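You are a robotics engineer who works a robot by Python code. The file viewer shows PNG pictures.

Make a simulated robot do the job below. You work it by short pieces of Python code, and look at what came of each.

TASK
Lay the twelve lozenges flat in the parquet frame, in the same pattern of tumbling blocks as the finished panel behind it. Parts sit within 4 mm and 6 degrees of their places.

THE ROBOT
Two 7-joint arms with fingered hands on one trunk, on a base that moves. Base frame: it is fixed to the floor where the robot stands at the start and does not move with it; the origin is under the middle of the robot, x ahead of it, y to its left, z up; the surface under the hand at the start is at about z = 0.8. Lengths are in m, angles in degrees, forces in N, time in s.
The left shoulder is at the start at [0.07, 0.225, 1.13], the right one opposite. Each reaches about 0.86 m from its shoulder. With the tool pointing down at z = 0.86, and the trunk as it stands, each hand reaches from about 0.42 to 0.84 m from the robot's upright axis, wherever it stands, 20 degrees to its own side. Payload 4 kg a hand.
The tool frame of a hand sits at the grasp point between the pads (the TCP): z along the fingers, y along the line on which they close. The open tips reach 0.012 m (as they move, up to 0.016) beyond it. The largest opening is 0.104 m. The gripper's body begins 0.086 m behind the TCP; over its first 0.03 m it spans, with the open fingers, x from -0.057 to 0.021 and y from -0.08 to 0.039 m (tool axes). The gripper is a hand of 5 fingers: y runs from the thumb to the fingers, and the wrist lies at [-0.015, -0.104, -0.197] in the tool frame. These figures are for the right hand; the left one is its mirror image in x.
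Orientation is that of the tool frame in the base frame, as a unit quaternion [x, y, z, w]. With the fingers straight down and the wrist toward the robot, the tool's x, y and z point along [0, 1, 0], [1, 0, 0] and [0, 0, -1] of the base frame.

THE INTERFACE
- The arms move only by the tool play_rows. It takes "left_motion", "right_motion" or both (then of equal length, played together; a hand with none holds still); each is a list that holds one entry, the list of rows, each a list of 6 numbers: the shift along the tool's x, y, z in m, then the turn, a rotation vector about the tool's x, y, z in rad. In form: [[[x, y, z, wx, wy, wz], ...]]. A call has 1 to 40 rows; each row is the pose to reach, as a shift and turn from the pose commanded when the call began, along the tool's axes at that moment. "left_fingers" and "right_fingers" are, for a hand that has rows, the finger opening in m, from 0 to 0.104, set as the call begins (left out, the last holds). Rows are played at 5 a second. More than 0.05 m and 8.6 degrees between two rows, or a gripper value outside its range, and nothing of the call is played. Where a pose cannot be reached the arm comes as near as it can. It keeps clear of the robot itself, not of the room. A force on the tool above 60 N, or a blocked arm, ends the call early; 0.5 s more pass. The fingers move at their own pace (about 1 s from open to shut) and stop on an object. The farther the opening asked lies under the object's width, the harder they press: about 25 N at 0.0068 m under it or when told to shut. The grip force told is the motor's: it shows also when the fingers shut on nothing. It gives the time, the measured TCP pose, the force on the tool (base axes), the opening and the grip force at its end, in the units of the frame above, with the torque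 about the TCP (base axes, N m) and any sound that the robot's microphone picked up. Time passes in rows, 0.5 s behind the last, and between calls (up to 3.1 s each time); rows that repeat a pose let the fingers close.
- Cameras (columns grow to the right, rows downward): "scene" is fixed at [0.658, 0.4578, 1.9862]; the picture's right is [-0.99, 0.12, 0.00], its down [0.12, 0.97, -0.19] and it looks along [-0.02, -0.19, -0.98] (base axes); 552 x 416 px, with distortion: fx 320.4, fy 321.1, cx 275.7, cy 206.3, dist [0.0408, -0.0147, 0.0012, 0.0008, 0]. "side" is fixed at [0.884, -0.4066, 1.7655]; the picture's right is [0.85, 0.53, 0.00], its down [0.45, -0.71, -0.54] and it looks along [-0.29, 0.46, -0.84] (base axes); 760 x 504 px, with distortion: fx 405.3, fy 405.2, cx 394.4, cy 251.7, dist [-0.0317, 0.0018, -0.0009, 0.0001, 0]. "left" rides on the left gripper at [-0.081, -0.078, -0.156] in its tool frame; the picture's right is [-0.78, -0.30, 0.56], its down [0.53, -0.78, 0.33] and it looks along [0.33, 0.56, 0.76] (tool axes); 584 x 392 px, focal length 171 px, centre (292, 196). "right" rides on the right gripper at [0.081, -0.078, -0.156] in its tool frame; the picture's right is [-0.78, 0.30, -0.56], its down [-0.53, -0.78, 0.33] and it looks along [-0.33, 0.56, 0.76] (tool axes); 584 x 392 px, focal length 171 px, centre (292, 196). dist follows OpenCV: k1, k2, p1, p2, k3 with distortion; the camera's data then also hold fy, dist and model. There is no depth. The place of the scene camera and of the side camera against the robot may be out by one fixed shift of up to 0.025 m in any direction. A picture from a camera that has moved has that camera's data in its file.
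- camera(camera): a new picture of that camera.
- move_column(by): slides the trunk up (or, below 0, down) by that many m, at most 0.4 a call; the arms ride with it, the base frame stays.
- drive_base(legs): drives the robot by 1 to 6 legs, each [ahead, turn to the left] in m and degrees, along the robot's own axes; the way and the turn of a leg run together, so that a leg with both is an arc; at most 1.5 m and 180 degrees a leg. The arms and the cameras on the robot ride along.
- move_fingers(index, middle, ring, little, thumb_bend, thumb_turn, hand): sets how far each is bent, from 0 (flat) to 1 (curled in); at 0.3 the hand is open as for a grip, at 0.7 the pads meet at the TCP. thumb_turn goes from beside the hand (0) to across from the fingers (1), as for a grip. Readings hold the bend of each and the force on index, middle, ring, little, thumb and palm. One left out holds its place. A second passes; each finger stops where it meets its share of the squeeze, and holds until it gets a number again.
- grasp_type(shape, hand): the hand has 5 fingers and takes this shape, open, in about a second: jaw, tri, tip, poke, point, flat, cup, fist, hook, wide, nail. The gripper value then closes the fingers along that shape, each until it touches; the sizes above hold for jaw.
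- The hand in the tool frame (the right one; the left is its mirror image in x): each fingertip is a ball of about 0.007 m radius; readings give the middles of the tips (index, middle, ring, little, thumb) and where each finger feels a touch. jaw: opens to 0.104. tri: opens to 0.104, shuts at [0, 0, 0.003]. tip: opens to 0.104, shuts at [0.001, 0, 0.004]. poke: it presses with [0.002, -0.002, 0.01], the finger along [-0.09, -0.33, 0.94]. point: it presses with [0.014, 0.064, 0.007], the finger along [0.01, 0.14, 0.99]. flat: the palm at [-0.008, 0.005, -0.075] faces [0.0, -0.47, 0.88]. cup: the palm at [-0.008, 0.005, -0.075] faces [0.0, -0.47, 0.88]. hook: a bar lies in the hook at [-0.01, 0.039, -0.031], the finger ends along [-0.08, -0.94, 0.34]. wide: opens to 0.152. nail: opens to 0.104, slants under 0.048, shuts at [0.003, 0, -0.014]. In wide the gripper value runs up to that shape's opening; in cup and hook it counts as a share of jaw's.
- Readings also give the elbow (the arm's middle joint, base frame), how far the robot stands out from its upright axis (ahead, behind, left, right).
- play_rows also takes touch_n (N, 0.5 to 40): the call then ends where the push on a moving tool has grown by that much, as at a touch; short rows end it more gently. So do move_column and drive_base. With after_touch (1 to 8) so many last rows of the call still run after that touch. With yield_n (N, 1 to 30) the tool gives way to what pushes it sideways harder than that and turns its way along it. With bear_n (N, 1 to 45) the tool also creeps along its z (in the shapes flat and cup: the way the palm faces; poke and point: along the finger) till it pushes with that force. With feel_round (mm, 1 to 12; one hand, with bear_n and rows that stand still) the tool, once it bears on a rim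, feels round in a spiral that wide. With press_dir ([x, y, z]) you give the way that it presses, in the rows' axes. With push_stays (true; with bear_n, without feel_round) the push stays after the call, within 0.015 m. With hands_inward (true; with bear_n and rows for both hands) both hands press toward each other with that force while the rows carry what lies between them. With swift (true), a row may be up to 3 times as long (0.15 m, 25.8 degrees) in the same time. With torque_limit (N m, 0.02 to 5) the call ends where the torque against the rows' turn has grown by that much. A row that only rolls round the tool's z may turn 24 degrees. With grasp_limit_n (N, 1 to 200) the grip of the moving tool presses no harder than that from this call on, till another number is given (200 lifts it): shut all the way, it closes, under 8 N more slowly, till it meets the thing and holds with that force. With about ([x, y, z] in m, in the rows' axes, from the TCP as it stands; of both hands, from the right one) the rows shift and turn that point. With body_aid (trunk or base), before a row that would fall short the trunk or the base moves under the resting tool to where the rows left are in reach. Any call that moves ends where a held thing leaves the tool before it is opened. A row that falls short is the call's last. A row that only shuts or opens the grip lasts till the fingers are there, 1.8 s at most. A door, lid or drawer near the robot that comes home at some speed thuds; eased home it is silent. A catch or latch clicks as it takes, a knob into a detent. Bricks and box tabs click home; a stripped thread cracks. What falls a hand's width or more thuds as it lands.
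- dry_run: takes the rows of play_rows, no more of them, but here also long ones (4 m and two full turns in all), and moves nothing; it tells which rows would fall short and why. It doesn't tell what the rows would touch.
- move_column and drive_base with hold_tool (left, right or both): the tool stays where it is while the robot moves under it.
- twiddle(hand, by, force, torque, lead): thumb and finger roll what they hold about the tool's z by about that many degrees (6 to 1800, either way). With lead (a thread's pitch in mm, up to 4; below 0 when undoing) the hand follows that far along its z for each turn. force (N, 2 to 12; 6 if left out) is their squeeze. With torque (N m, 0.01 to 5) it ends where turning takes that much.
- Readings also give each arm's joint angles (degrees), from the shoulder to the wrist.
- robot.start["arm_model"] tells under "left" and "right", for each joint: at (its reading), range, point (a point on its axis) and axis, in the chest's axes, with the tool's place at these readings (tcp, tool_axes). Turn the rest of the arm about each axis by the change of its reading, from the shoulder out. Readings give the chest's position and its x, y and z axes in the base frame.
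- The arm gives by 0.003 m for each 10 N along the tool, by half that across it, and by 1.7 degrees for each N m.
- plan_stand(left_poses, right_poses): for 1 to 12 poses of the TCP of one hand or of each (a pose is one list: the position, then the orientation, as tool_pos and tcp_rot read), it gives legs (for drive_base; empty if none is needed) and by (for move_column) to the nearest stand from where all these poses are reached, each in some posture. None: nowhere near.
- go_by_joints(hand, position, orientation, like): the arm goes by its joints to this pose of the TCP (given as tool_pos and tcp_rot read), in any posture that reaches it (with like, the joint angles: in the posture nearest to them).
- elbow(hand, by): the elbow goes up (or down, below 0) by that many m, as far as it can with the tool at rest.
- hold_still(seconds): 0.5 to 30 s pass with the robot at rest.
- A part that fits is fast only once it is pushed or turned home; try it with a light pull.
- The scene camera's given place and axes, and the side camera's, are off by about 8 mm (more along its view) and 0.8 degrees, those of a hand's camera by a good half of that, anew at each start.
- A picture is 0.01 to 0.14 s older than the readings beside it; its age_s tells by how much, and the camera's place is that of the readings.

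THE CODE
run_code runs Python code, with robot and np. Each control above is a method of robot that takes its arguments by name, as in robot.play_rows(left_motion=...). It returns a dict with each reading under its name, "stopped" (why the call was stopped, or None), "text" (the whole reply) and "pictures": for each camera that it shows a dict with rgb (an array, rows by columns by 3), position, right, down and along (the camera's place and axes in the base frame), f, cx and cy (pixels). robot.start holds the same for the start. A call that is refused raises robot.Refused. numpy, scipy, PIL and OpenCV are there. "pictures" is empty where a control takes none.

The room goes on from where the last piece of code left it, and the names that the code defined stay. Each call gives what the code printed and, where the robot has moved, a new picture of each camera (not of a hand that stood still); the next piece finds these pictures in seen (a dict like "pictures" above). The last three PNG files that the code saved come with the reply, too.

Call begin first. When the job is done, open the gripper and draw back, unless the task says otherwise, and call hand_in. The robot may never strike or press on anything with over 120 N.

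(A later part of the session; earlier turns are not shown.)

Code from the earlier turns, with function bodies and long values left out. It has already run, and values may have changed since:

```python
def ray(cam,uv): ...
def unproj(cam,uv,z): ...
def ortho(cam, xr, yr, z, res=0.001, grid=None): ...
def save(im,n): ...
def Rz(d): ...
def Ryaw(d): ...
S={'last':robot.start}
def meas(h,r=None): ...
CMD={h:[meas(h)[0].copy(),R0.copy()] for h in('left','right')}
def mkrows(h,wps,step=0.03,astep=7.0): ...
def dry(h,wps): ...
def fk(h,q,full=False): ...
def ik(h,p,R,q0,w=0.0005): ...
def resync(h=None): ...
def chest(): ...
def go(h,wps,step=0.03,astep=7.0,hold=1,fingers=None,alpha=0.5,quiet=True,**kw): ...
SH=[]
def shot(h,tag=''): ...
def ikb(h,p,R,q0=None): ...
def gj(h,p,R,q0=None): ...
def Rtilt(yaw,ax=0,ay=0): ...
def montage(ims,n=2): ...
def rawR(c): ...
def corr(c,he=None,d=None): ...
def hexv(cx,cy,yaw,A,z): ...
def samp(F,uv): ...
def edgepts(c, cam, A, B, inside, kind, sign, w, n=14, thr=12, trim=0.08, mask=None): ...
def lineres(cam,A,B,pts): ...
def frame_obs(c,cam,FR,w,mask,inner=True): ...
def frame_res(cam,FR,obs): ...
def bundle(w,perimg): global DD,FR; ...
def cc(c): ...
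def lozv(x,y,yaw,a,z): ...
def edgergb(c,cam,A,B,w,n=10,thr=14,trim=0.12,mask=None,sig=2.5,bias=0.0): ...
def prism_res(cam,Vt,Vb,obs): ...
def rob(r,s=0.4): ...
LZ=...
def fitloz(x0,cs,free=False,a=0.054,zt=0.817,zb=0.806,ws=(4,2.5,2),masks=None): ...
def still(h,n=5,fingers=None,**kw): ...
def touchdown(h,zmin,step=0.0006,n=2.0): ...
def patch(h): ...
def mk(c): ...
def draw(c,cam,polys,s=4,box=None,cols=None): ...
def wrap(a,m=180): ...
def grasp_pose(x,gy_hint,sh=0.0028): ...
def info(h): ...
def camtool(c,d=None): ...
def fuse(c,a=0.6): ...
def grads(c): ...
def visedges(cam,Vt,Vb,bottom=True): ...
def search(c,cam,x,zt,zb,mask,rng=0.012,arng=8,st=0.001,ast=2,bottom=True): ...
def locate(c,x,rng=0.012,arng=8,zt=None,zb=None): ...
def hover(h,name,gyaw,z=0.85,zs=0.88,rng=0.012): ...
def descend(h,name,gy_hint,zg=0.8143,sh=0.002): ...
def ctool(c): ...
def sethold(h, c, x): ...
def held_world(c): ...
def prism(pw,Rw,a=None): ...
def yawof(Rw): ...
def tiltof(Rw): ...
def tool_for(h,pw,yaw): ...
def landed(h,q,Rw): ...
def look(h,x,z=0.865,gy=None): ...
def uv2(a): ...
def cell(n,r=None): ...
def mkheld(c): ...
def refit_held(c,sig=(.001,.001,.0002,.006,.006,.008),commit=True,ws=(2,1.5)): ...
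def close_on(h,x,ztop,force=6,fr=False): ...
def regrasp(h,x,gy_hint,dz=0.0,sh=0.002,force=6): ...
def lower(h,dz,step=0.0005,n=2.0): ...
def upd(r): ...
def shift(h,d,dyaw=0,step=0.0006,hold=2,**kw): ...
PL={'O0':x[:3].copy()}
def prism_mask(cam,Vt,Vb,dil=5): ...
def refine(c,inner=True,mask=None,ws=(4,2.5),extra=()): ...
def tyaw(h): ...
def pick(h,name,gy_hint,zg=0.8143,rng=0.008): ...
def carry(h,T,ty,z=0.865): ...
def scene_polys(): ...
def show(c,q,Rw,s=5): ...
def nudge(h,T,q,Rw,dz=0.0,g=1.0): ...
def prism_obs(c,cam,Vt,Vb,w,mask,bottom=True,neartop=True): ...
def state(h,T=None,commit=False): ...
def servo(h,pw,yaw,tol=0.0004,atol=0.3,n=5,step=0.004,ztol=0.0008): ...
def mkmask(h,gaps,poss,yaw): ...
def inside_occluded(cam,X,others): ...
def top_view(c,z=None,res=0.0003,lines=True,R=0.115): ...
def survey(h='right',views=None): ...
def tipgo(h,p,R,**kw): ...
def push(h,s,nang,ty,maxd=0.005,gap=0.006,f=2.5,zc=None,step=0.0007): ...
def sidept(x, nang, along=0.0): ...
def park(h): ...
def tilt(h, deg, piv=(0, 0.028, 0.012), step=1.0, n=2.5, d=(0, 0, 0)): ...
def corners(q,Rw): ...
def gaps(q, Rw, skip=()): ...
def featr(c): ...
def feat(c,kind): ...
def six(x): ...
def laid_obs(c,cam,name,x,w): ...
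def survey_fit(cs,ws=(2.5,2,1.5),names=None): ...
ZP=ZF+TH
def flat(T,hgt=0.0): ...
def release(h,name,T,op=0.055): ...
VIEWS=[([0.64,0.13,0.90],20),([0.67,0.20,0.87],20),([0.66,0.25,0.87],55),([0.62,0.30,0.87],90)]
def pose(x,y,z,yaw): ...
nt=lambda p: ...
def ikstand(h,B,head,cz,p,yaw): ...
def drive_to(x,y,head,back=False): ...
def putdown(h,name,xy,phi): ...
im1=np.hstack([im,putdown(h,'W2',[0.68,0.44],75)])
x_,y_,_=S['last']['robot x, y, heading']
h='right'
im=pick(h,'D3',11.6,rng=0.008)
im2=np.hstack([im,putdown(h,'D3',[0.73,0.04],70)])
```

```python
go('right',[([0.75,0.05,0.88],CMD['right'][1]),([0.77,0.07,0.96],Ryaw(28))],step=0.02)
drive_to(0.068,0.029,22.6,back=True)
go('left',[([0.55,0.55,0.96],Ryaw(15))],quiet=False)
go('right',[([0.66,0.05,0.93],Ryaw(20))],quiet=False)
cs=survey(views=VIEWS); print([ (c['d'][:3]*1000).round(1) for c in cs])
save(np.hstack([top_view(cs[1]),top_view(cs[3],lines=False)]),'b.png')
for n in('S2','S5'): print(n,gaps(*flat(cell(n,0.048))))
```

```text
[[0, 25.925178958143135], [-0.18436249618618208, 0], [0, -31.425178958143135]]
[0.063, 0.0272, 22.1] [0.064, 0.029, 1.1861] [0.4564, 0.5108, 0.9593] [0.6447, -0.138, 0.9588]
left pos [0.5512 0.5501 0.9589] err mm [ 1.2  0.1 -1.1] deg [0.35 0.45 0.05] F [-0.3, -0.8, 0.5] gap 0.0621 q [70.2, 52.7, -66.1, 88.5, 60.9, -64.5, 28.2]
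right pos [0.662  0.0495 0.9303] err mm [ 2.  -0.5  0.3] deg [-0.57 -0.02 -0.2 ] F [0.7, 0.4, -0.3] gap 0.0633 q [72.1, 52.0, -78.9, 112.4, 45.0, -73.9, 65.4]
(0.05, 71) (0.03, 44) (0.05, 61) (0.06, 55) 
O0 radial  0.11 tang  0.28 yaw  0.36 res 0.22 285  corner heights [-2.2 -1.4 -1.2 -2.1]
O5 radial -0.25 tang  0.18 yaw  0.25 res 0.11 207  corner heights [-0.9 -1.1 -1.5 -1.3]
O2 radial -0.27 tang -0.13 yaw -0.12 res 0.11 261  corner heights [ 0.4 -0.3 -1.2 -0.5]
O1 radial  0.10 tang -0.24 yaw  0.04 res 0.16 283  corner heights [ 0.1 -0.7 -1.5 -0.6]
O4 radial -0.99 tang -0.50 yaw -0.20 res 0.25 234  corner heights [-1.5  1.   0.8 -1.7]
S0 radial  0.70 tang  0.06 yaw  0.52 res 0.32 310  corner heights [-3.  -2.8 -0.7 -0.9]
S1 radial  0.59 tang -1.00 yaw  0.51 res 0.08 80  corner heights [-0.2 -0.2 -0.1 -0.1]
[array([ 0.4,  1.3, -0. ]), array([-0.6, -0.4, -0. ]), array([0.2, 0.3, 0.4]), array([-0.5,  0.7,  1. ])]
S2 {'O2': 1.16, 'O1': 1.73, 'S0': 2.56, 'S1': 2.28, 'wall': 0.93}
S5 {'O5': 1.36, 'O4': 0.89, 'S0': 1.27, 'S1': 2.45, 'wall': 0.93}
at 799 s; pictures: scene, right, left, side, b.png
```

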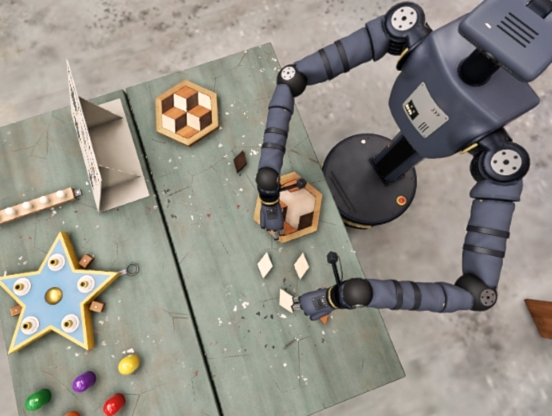

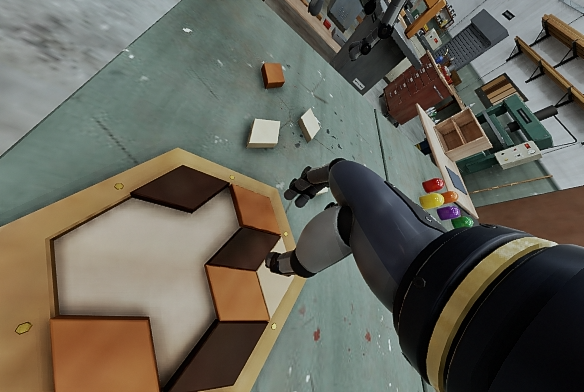

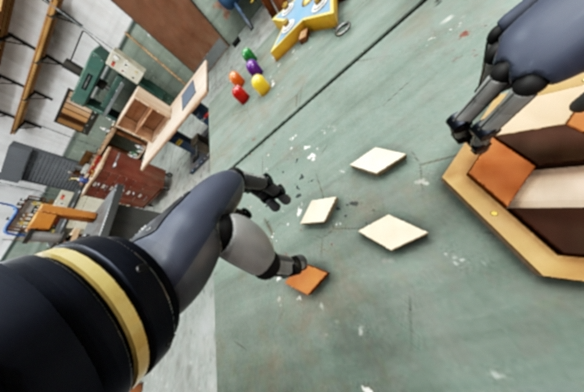

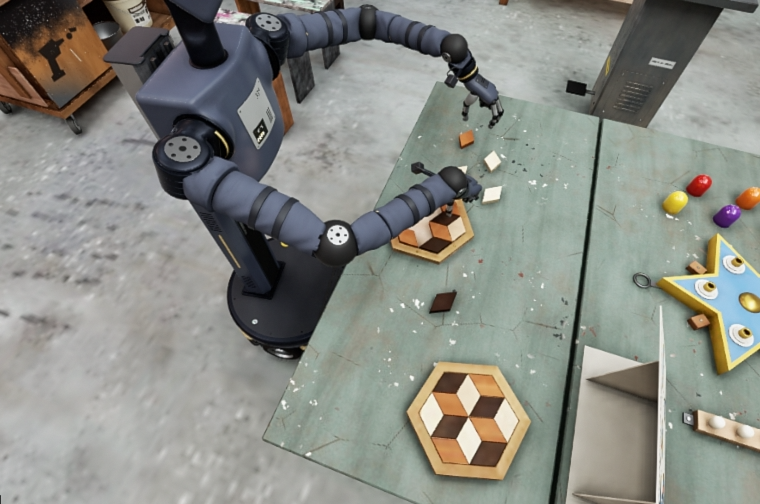

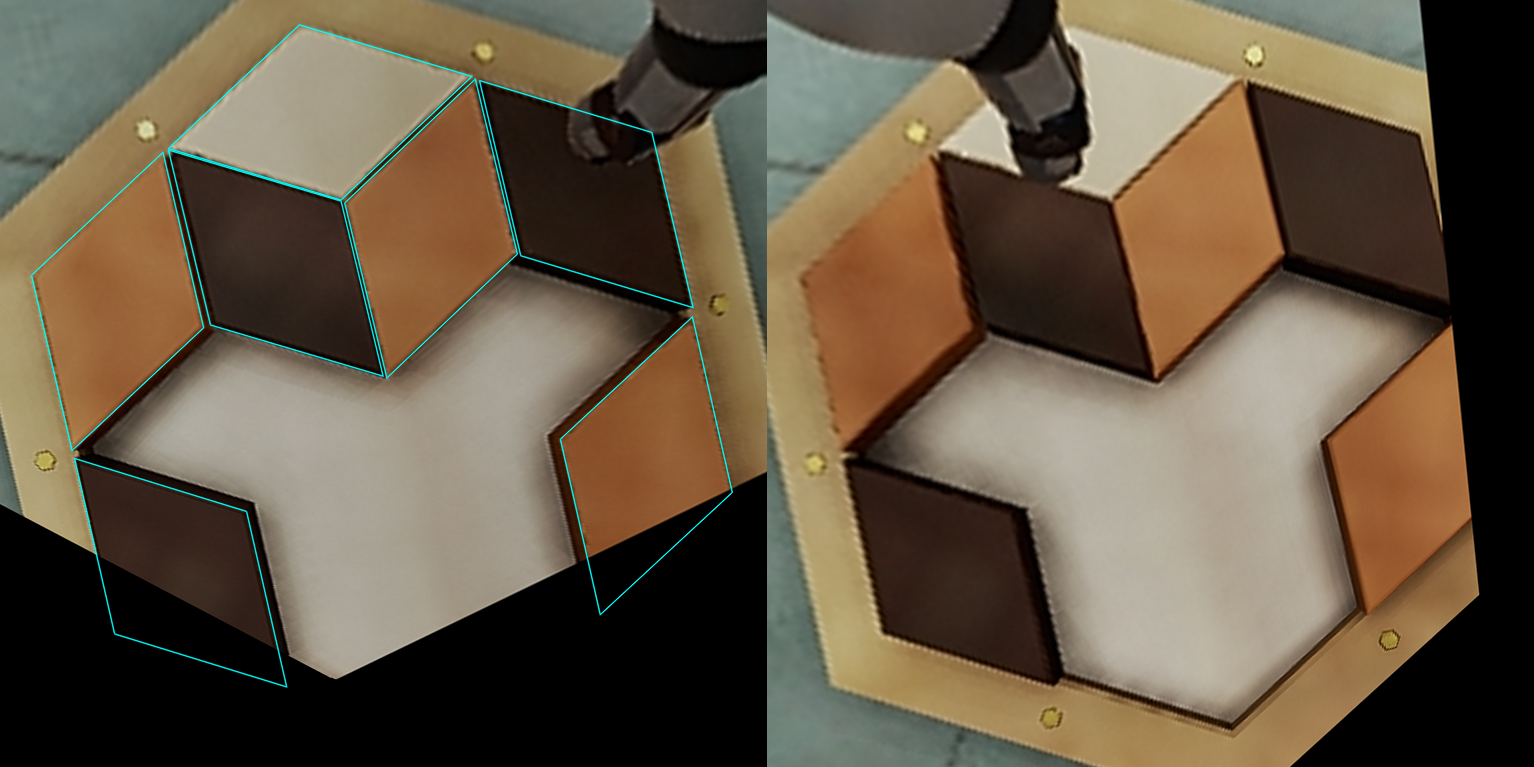

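```python
def aim(name,ty,slot,back=0.0012,bias=0.0002):
    # centre between the two slot neighbours; back off from the finger-side neighbour along the slot
    T=cell(name,0.048); na=ty+60 if abs(wrap(T[2]-ty-120))<5 else ty-60   # slot normal with a +y component
    n=uv2(na); d=uv2(na+90); d=d*np.sign(d@uv2(ty))
    a,b=slot
    if (PL[a][:2]-T[:2])@n<0: a,b=b,a
    g=gaps(*flat(T)); T[:2]+=n*((g[a]-g[b])/2000+bias)-d*back
    print('aim',name,'normal',na,gaps(*flat(T))); return T
park('right'); h='left'
save(pick(h,'W4',-10,zg=0.8148),'a.png')
T=cell('S5',0.048); Tt=aim('S5',-17,('O4','S0'))
carry(h,Tt,-17)
c=SH[-1]; print(refit_held(c,commit=False)[2:])
c,q,Rw=servo(h,[Tt[0],Tt[1],ZP+0.0175],Tt[2],step=0.006,tol=0.0005,atol=0.3,n=7); print(corners(q,Rw),gaps(q,Rw))
save(show(c,q,Rw,6),'b.png')
```

```text
left pos [0.62   0.5708 0.8465] err mm [ 0.4 -0.5  1.5] deg [ 0.07 -0.09 -0.11] F [-0.3, 0.3, -0.4] gap 0.0621 q [64.9, 34.1, -62.3, 47.6, 83.1, -51.8, -28.6]
W4 was [  0.6196   0.5713 110.3924] now [  0.6198   0.5718 110.0878] 0.16 76
at [0.6186 0.5699 0.8158] [0.6178 0.5692 0.8141] want [0.6195 0.5691] 0.8148
left p [0.618, 0.569, 0.8137] F [0.9, 0.4, -0.1] gap 0.0407 grip 5.6 ff [2.6, 3.6, 0.1, 0.1, 6.1, 0.0] 
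   tips [[-8.6, 25.8, 4.4], [8.6, 26.5, 3.5], [0.4, -31.4, 3.0]] touch [[-0.009, 0.0208, 0.0042], [0.0087, 0.0214, 0.0042], None, None, [-0.0001, -0.0268, 0.0035]]
held [ 1.5783 -1.8214  0.0624] before y 0.8 refit [0.05 0.3  0.  ] 0.21 (0.29, [(0, 1, 20), (1, 1, 17), (0, 2, 20), (0, 3, 3)])
left p [0.6178, 0.5684, 0.8594] F [0.1, -0.7, -0.6] gap 0.0407 grip 5.8 ff [2.9, 3.4, 0.1, 0.0, 6.2, 0.1] 
   tips [[-8.6, 25.8, 4.4], [8.6, 26.5, 3.5], [0.4, -31.4, 3.0]] touch [[-0.0087, 0.0214, 0.0037], [0.0087, 0.0201, 0.0043], None, None, [-0.0002, -0.0262, 0.0031]]
lifted refit [0.03 0.43 0.  ] [ 0. -0.] 0.13
aim S5 normal 43 {'O5': 2.21, 'O4': 1.28, 'S0': 0.88, 'S1': 2.06, 'wall': 2.17}
left pos [0.5785 0.1889 0.8657] err mm [-2.6 -2.2  0.6] deg [-0.2   0.28  0.09] F [0.1, -0.4, 0.4] gap 0.041 q [62.0, 20.8, -76.9, 96.8, 43.1, -64.0, 36.1]
tool yaw -17.56574392456963
(array([ 0.    , -0.0005, -0.    , -0.0013,  0.0024, -0.001 ]), (0.14, [(1, 0, 2), (0, 1, 20), (1, 1, 13), (0, 2, 20), (0, 3, 3)]))
 err [ 1.09  0.64 -0.4 ] -0.07 tilt [0.3 0.1] (refit [ 0.07 -0.51 -0.02] 0.01 0.13 ) frame (0.06, 32) F [-0.4, 0.5, 0.2]
 err [-0.21  0.4  -0.54] -0.11 tilt [0.3 0.1] (refit [ 0.06 -0.33 -0.01] 0.07 0.14 ) frame (0.05, 32) F [-0.1, 0.1, -0.4]
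[17.  17.1 16.9 16.8] {'O5': 2.58, 'O4': 1.35, 'S0': 0.75, 'S1': 1.94, 'wall': 2.61}
at 820 s; pictures: scene, right, left, side, a.png, b.png
```

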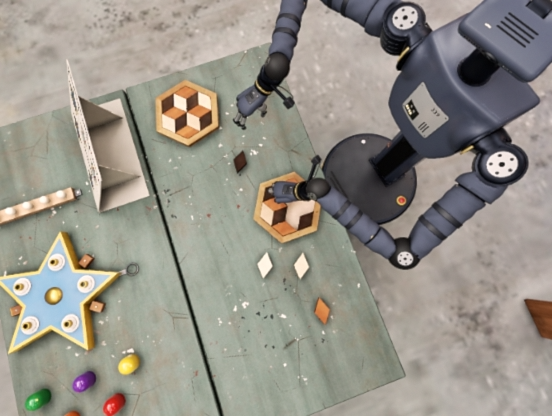

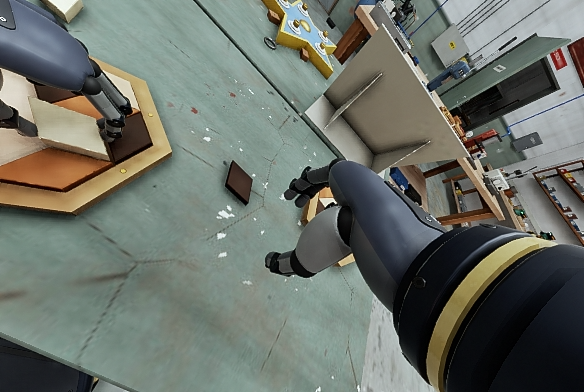

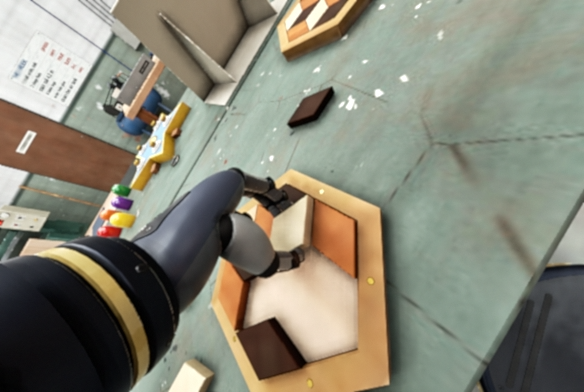

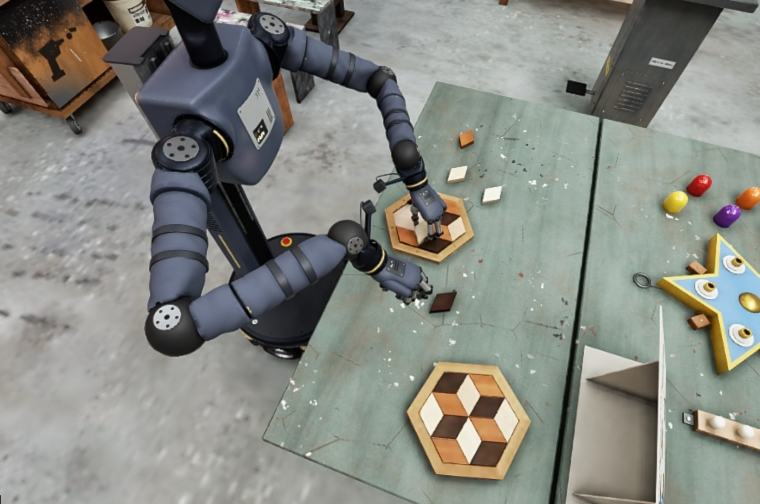

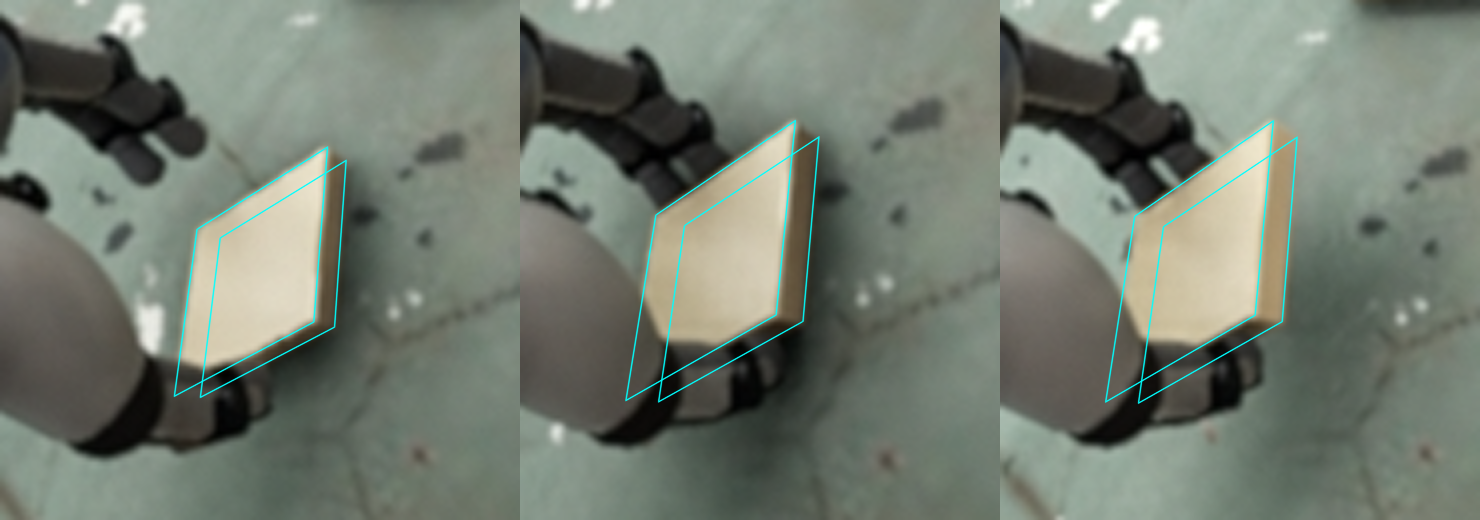

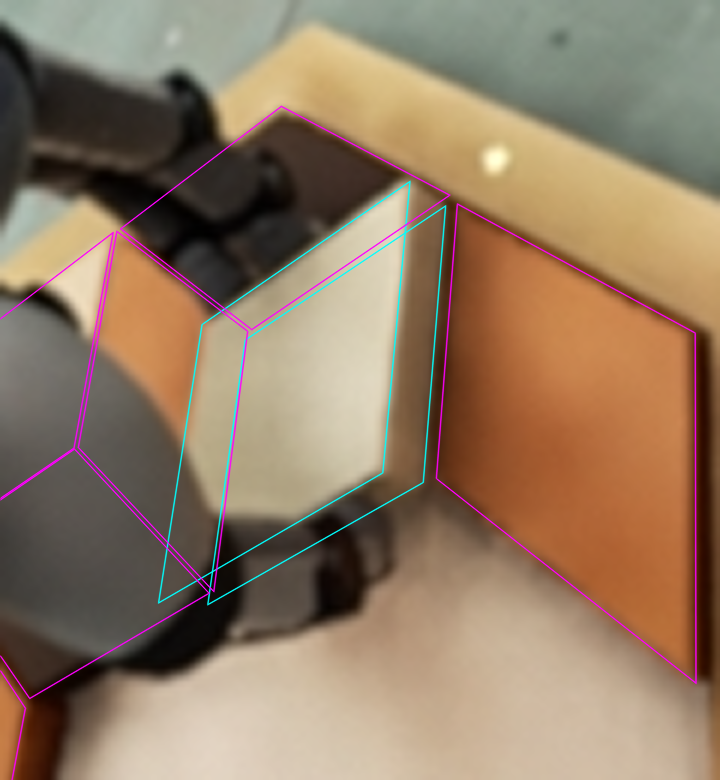

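```python
def tilt_in(h,T,deg=8,d=(0,0,-0.001)):
    r=tilt(h,deg,d=d,step=0.7); c,q,Rw=state(h,T); print(corners(q,Rw),gaps(q,Rw))
    if not r.get('stopped'):
        r=lower(h,0.0055,step=0.0004); c,q,Rw=state(h,T); print(corners(q,Rw),gaps(q,Rw))
    return c,q,Rw
c,q,Rw=tilt_in(h,T); save(show(c,q,Rw,6),'a.png')
```

```text
left p [0.58, 0.1917, 0.8359] F [0.1, 0.1, -0.6] gap 0.041 grip 5.9 ff [2.8, 3.4, 0.0, 0.0, 6.2, 0.0] 
   tips [[-8.6, 25.8, 4.4], [8.6, 26.5, 3.5], [0.4, -31.4, 3.0]] touch [[-0.0087, 0.021, 0.0046], [0.0086, 0.0214, 0.0041], None, None, [0.0002, -0.0253, 0.0034]]
piece [0.579  0.1938] yaw 102.68 height 11.80 tilt [-7.2  2.5] (refit [ 0.25 -0.19 -0.02] 0.16 res 0.29) frame (0.04, 31) | off [-1.5   1.31] -0.32
[ 8.6  8.9 15.2 15. ] {'O5': 1.41, 'O4': 1.63, 'S0': 0.39, 'S1': 1.57, 'wall': 1.63}
STOPPED: stopped in row 13 (left hand): the force on the tool changed by as much as was asked; the 
left p [0.5789, 0.1918, 0.8336] F [-0.1, -0.3, 0.6] gap 0.041 grip 6.1 ff [2.7, 5.0, 0.0, 0.0, 6.3, 0.0] 
   tips [[-8.6, 25.8, 4.4], [8.6, 26.5, 3.5], [0.4, -31.4, 3.0]] touch [[-0.0086, 0.0211, 0.0039], [0.0099, 0.0217, 0.0064], None, None, [-0.0001, -0.0256, 0.0036]]
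piece [0.577  0.1944] yaw 102.62 height 9.29 tilt [-7.3  2.5] (refit [ 0.15 -0.12 -0.01] -0.09 res 0.19) frame (0.05, 30) | off [-3.51  1.94] -0.38
[ 6.1  6.3 12.8 12.5] {'O5': 3.47, 'O4': 0.55, 'S0': 1.38, 'S1': 2.56, 'wall': 2.68}
at 826 s; pictures: scene, left, side, a.png
```

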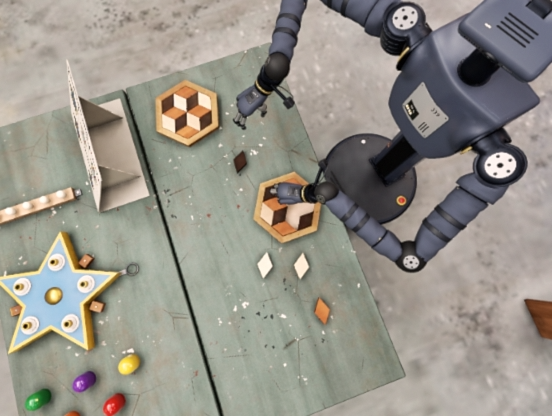

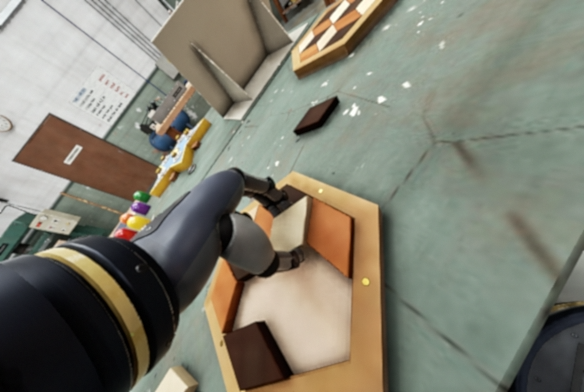

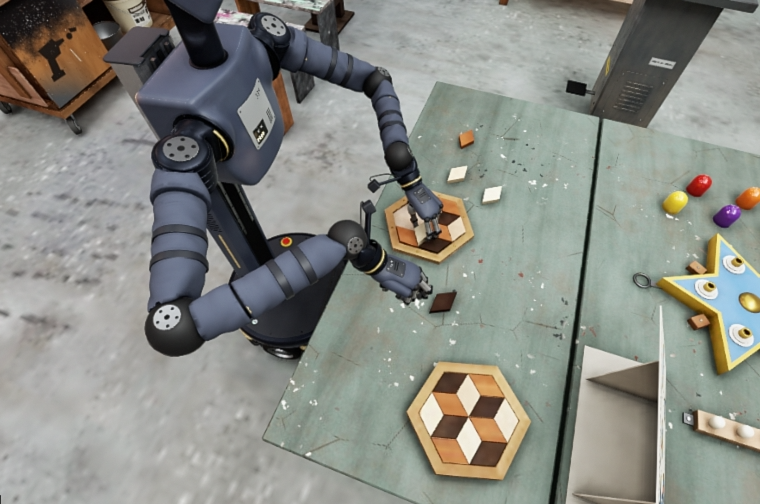

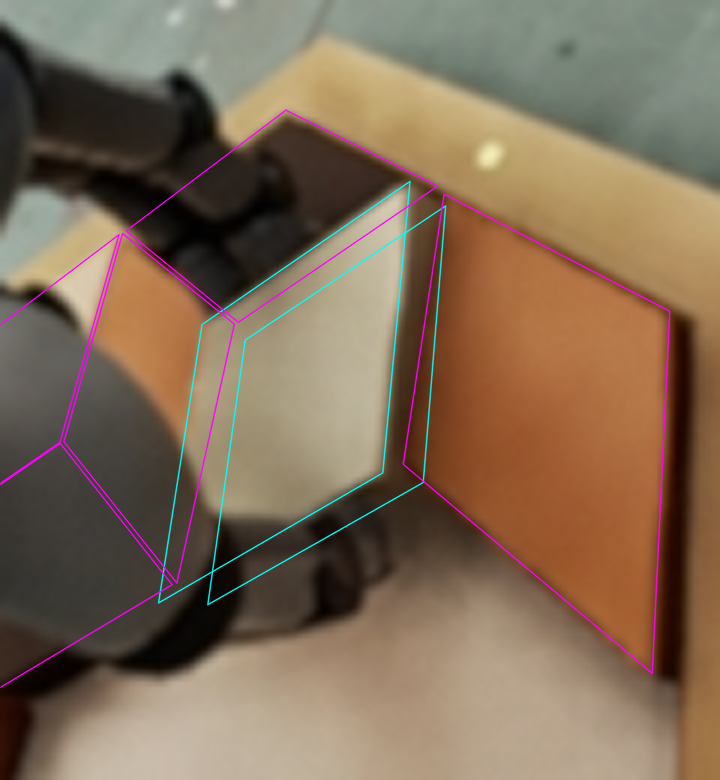

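```python
shift(h,[0,0,0.0003])
save(release(h,'S5',T),'a.png'); survey_fit([SH[-1]],names=['S5'])
go(h,[(np.r_[CMD[h][0][:2],0.885],CMD[h][1])])
save(pick(h,'W3',16,zg=0.8148),'b.png')
T=cell('S2',0.048); Tt=aim('S2',43,('O2','S1'))
carry(h,Tt,43)
c=SH[-1]; print(refit_held(c,commit=False)[2:])
c,q,Rw=servo(h,[Tt[0],Tt[1],ZP+0.0175],Tt[2],step=0.006,tol=0.0005,atol=0.3,n=7); print(corners(q,Rw),gaps(q,Rw))
save(show(c,q,Rw,6),'c.png')
```

```text
left p [0.5775, 0.1918, 0.8333] F [0.0, 1.0, 0.0] gap 0.0554 grip 0.0 ff [0.0, 0.1, 0.1, 0.0, 0.0, 0.1] 
   tips [[-7.0, 34.9, 4.3], [9.3, 35.2, 3.9], [0.6, -35.5, 3.1]] touch None
S5 radial -2.52 tang -1.56 yaw  3.26 res 0.14 59  corner heights [ 2.2  0.7 -1.4  0.1]
left pos [0.5502 0.457  0.845 ] err mm [ 1.  -0.9  0. ] deg [-0.14 -0.18  0.22] F [-0.8, -0.3, 0.0] gap 0.0611 q [56.2, 45.9, -68.0, 95.2, 41.4, -60.6, 46.0]
W3 was [ 0.5492  0.4579 75.9057] now [ 0.5496  0.458  75.8764] 0.27 73
at [0.5505 0.4606 0.815 ] [0.5502 0.4599 0.8149] want [0.5493 0.4602] 0.8148
left p [0.5501, 0.4601, 0.8149] F [0.9, 0.6, 0.6] gap 0.0418 grip 6.1 ff [3.1, 2.8, 0.0, 0.0, 5.9, 0.1] 
   tips [[-8.9, 27.0, 3.8], [9.1, 27.2, 4.2], [0.3, -30.9, 3.9]] touch [[-0.0094, 0.0213, 0.0035], [0.0093, 0.0213, 0.0041], None, None, [0.0005, -0.025, 0.003]]
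held [-2.4894 -1.3589  0.2442] before y -1.1 refit [-0.2   0.04 -0.  ] -0.33 (0.15, [(0, 1, 13), (1, 1, 13), (0, 2, 20), (0, 3, 16)])
left p [0.5487, 0.4615, 0.861] F [0.2, -0.2, 0.2] gap 0.0417 grip 6.2 ff [3.2, 2.7, 0.0, 0.0, 6.1, 0.0] 
   tips [[-8.3, 27.4, 4.2], [9.1, 27.2, 4.2], [0.3, -30.9, 3.9]] touch [[-0.0081, 0.0223, 0.0046], [0.0099, 0.0217, 0.0044], None, None, [-0.0005, -0.0253, 0.0035]]
lifted refit [-0.14  0.25  0.01] [-0.3  0. ] 0.15
aim S2 normal -17 {'O2': 1.92, 'O1': 2.39, 'S0': 1.8, 'S1': 1.53, 'S5': 2.81, 'wall': 2.35}
left pos [0.5591 0.2874 0.8654] err mm [0.3 0.2 0.2] deg [-0.05 -0.11  0.15] F [0.1, 0.8, -1.3] gap 0.0419 q [56.8, 19.4, -71.3, 99.1, 22.1, -99.6, 86.1]
tool yaw 43.11593443389424
(array([ 0.0002, -0.0002,  0.    ,  0.002 ,  0.0009, -0.0024]), (0.17, [(0, 1, 13), (1, 1, 9), (0, 2, 20), (0, 3, 15)]))
 err [ 0.31 -0.99 -0.21] -0.09 tilt [-0.1 -0.1] (refit [ 0.13 -0.35  0.02] -0.03 0.14 ) frame (0.04, 71) F [-0.1, 0.0, 0.4]
 err [-0.54  0.48  0.14] -0.02 tilt [ 0.4 -0.2] (refit [ 0.05 -0.27  0.02] -0.11 0.11 ) frame (0.05, 72) F [-1.2, 0.8, -0.5]
 err [-0.1  -0.71 -0.02] -0.06 tilt [-0.1 -0.1] (refit [ 0.1  -0.34  0.02] -0.05 0.13 ) frame (0.05, 71) F [0.0, -0.2, -0.7]
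 err [ 0.04  0.32 -0.32] -0.03 tilt [-0.1 -0.2] (refit [ 0.09 -0.39  0.02] -0.08 0.1 ) frame (0.05, 70) F [-0.1, 0.3, -0.9]
[17.3 17.1 17.1 17.2] {'O2': 1.91, 'O1': 2.07, 'S0': 1.85, 'S1': 1.56, 'S5': 3.1, 'wall': 2.02}
at 848 s; pictures: scene, left, side, a.png, b.png, c.png
```

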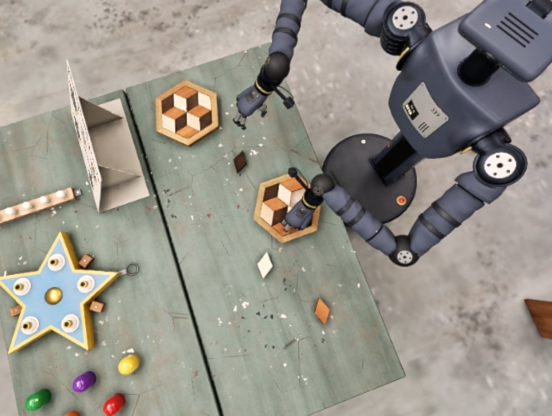

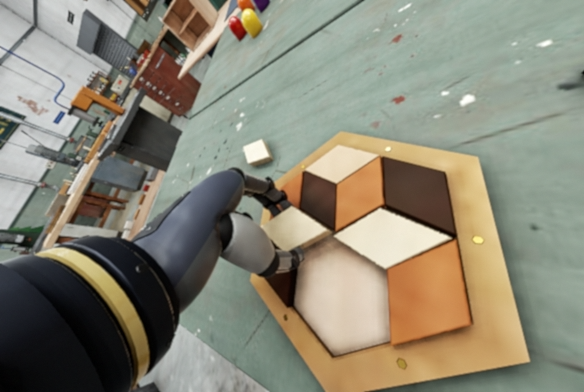

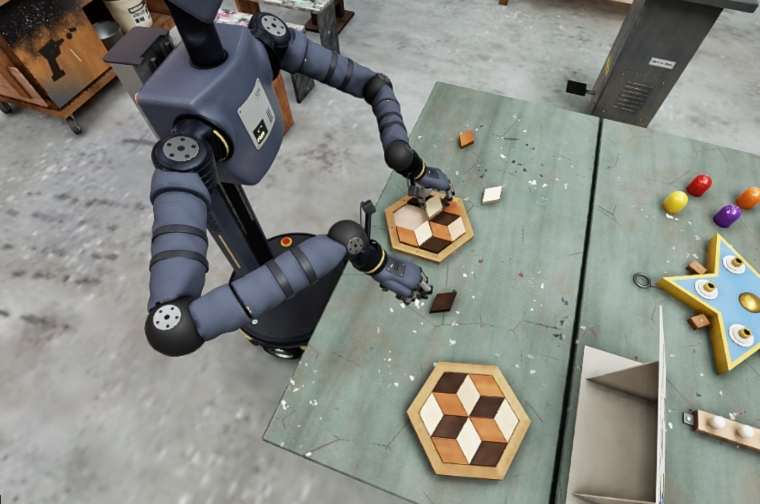

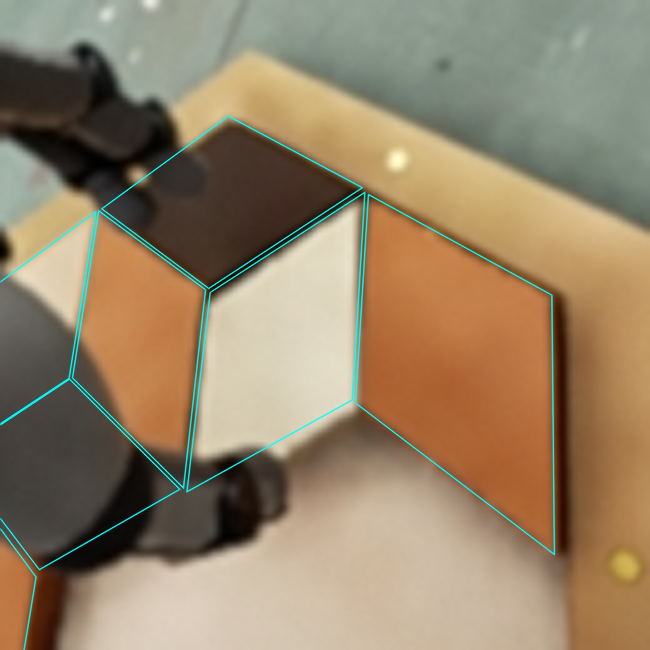

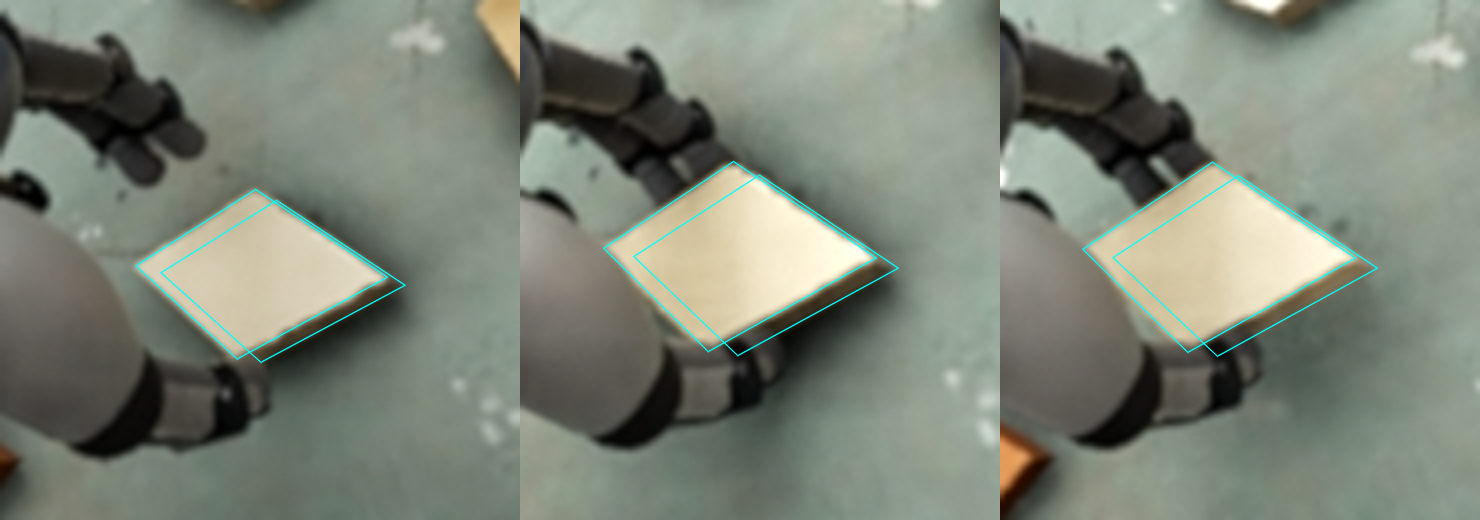

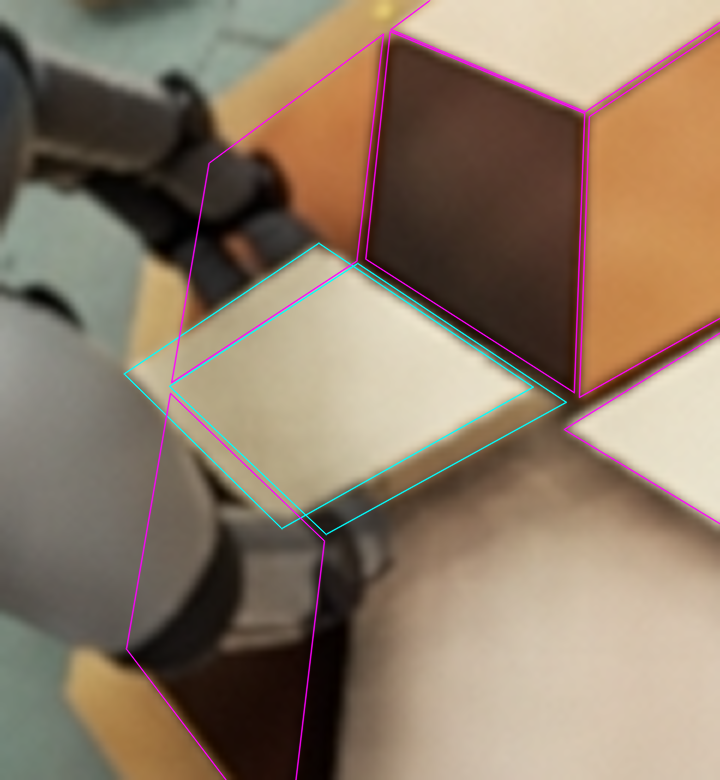

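```python
c,q,Rw=tilt_in(h,T); save(show(c,q,Rw,6),'a.png')
if corners(q,Rw).max()<14.3:
    shift(h,[0,0,0.0003]); save(release(h,'S2',T),'b.png'); survey_fit([SH[-1]],names=['S2'])
    park('left'); upd(robot.grasp_type(shape='poke',hand='right')); cs=survey(views=VIEWS)
    save(np.hstack([top_view(cs[1]),top_view(cs[3],lines=False)]),'c.png')
```

```text
left p [0.5573, 0.2856, 0.8367] F [0.1, 0.5, 0.1] gap 0.0419 grip 5.8 ff [3.1, 2.4, 0.0, 0.0, 5.5, 0.0] 
   tips [[-8.3, 27.4, 4.2], [9.1, 27.2, 4.2], [0.3, -30.9, 3.9]] touch [[-0.008, 0.0217, 0.0042], [0.0094, 0.022, 0.0038], None, None, [-0.0007, -0.0253, 0.003]]
piece [0.559  0.2847] yaw 103.62 height 12.97 tilt [-5.7 -5.7] (refit [ 0.12 -0.41  0.03] -0.11 res 0.11) frame (0.05, 60) | off [ 0.16 -1.3 ] 0.62
[16.6  9.9  9.6 16.3] {'O2': 2.28, 'O1': 0.62, 'S0': 2.46, 'S1': 0.88, 'S5': 5.28, 'wall': 1.26}
STOPPED: stopped in row 13 (left hand): the force on the tool changed by as much as was asked; the 
left p [0.5581, 0.2864, 0.8328] F [-0.4, 0.0, 1.5] gap 0.0419 grip 5.8 ff [3.2, 3.4, 0.0, 0.0, 5.8, 0.1] 
   tips [[-8.3, 27.4, 4.2], [9.1, 27.2, 4.2], [0.3, -30.9, 3.9]] touch [[-0.0083, 0.0222, 0.0042], [0.01, 0.0231, 0.0058], None, None, [-0.0004, -0.0253, 0.0033]]
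piece [0.5583 0.2843] yaw 103.61 height 9.06 tilt [-5.7 -5.8] (refit [ 0.09 -0.39  0.03] -0.21 res 0.14) frame (0.05, 61) | off [-0.52 -1.67] 0.61
[12.7  6.   5.7 12.4] {'O2': 1.75, 'O1': 1.36, 'S0': 2.26, 'S1': 1.44, 'S5': 4.54, 'wall': 1.47}
left p [0.5579, 0.2866, 0.8336] F [0.0, 0.7, 0.6] gap 0.0551 grip 0.1 ff [0.0, 0.0, 0.1, 0.0, 0.0, 0.0] 
   tips [[-8.7, 34.6, 3.8], [9.3, 34.6, 3.6], [-0.2, -34.0, 2.9]] touch None
S2 radial -0.50 tang  0.69 yaw  1.05 res 0.36 80  corner heights [4.2 4.6 3.7 3.3]
(0.04, 70) (0.03, 44) (0.06, 54) (0.06, 49) 
O0 radial  0.05 tang  0.28 yaw  0.39 res 0.22 281  corner heights [-0.8  0.6  0.2 -1.3]
O5 radial -0.29 tang  0.10 yaw  0.13 res 0.08 129  corner heights [ 0.  -0.7 -1.2 -0.5]
O2 radial -0.32 tang -0.24 yaw -0.23 res 0.09 180  corner heights [ 0.  -0.5 -1.2 -0.7]
O1 radial  0.17 tang -0.43 yaw  0.00 res 0.14 270  corner heights [ 0.8  0.1 -1.2 -0.5]
O4 radial -0.83 tang -0.70 yaw -0.27 res 0.42 222  corner heights [-0.9  1.3 -0.7 -2.9]
S0 radial  0.85 tang  0.15 yaw  0.44 res 0.38 318  corner heights [-2.8 -2.5  0.8  0.5]
numpy/_core/fromnumeric.py:3860: RuntimeWarning: Mean of empty slice.
  return _methods._mean(a, axis=axis, dtype=dtype,
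numpy/_core/_methods.py:144: RuntimeWarning: invalid value encountered in scalar divide
  ret = ret.dtype.type(ret / rcount)
S1 radial  0.59 tang -1.00 yaw  0.51 res nan 0  corner heights [0. 0. 0. 0.]
S5 radial -2.46 tang -1.94 yaw  2.26 res 0.18 320  corner heights [ 0.1 -0.1 -0.   0.1]
S2 radial  0.11 tang  0.64 yaw  0.57 res 0.10 320  corner heights [ 0.1 -0.2 -0.3  0. ]
at 871 s; pictures: scene, right, left, side, a.png, b.png, c.png
```

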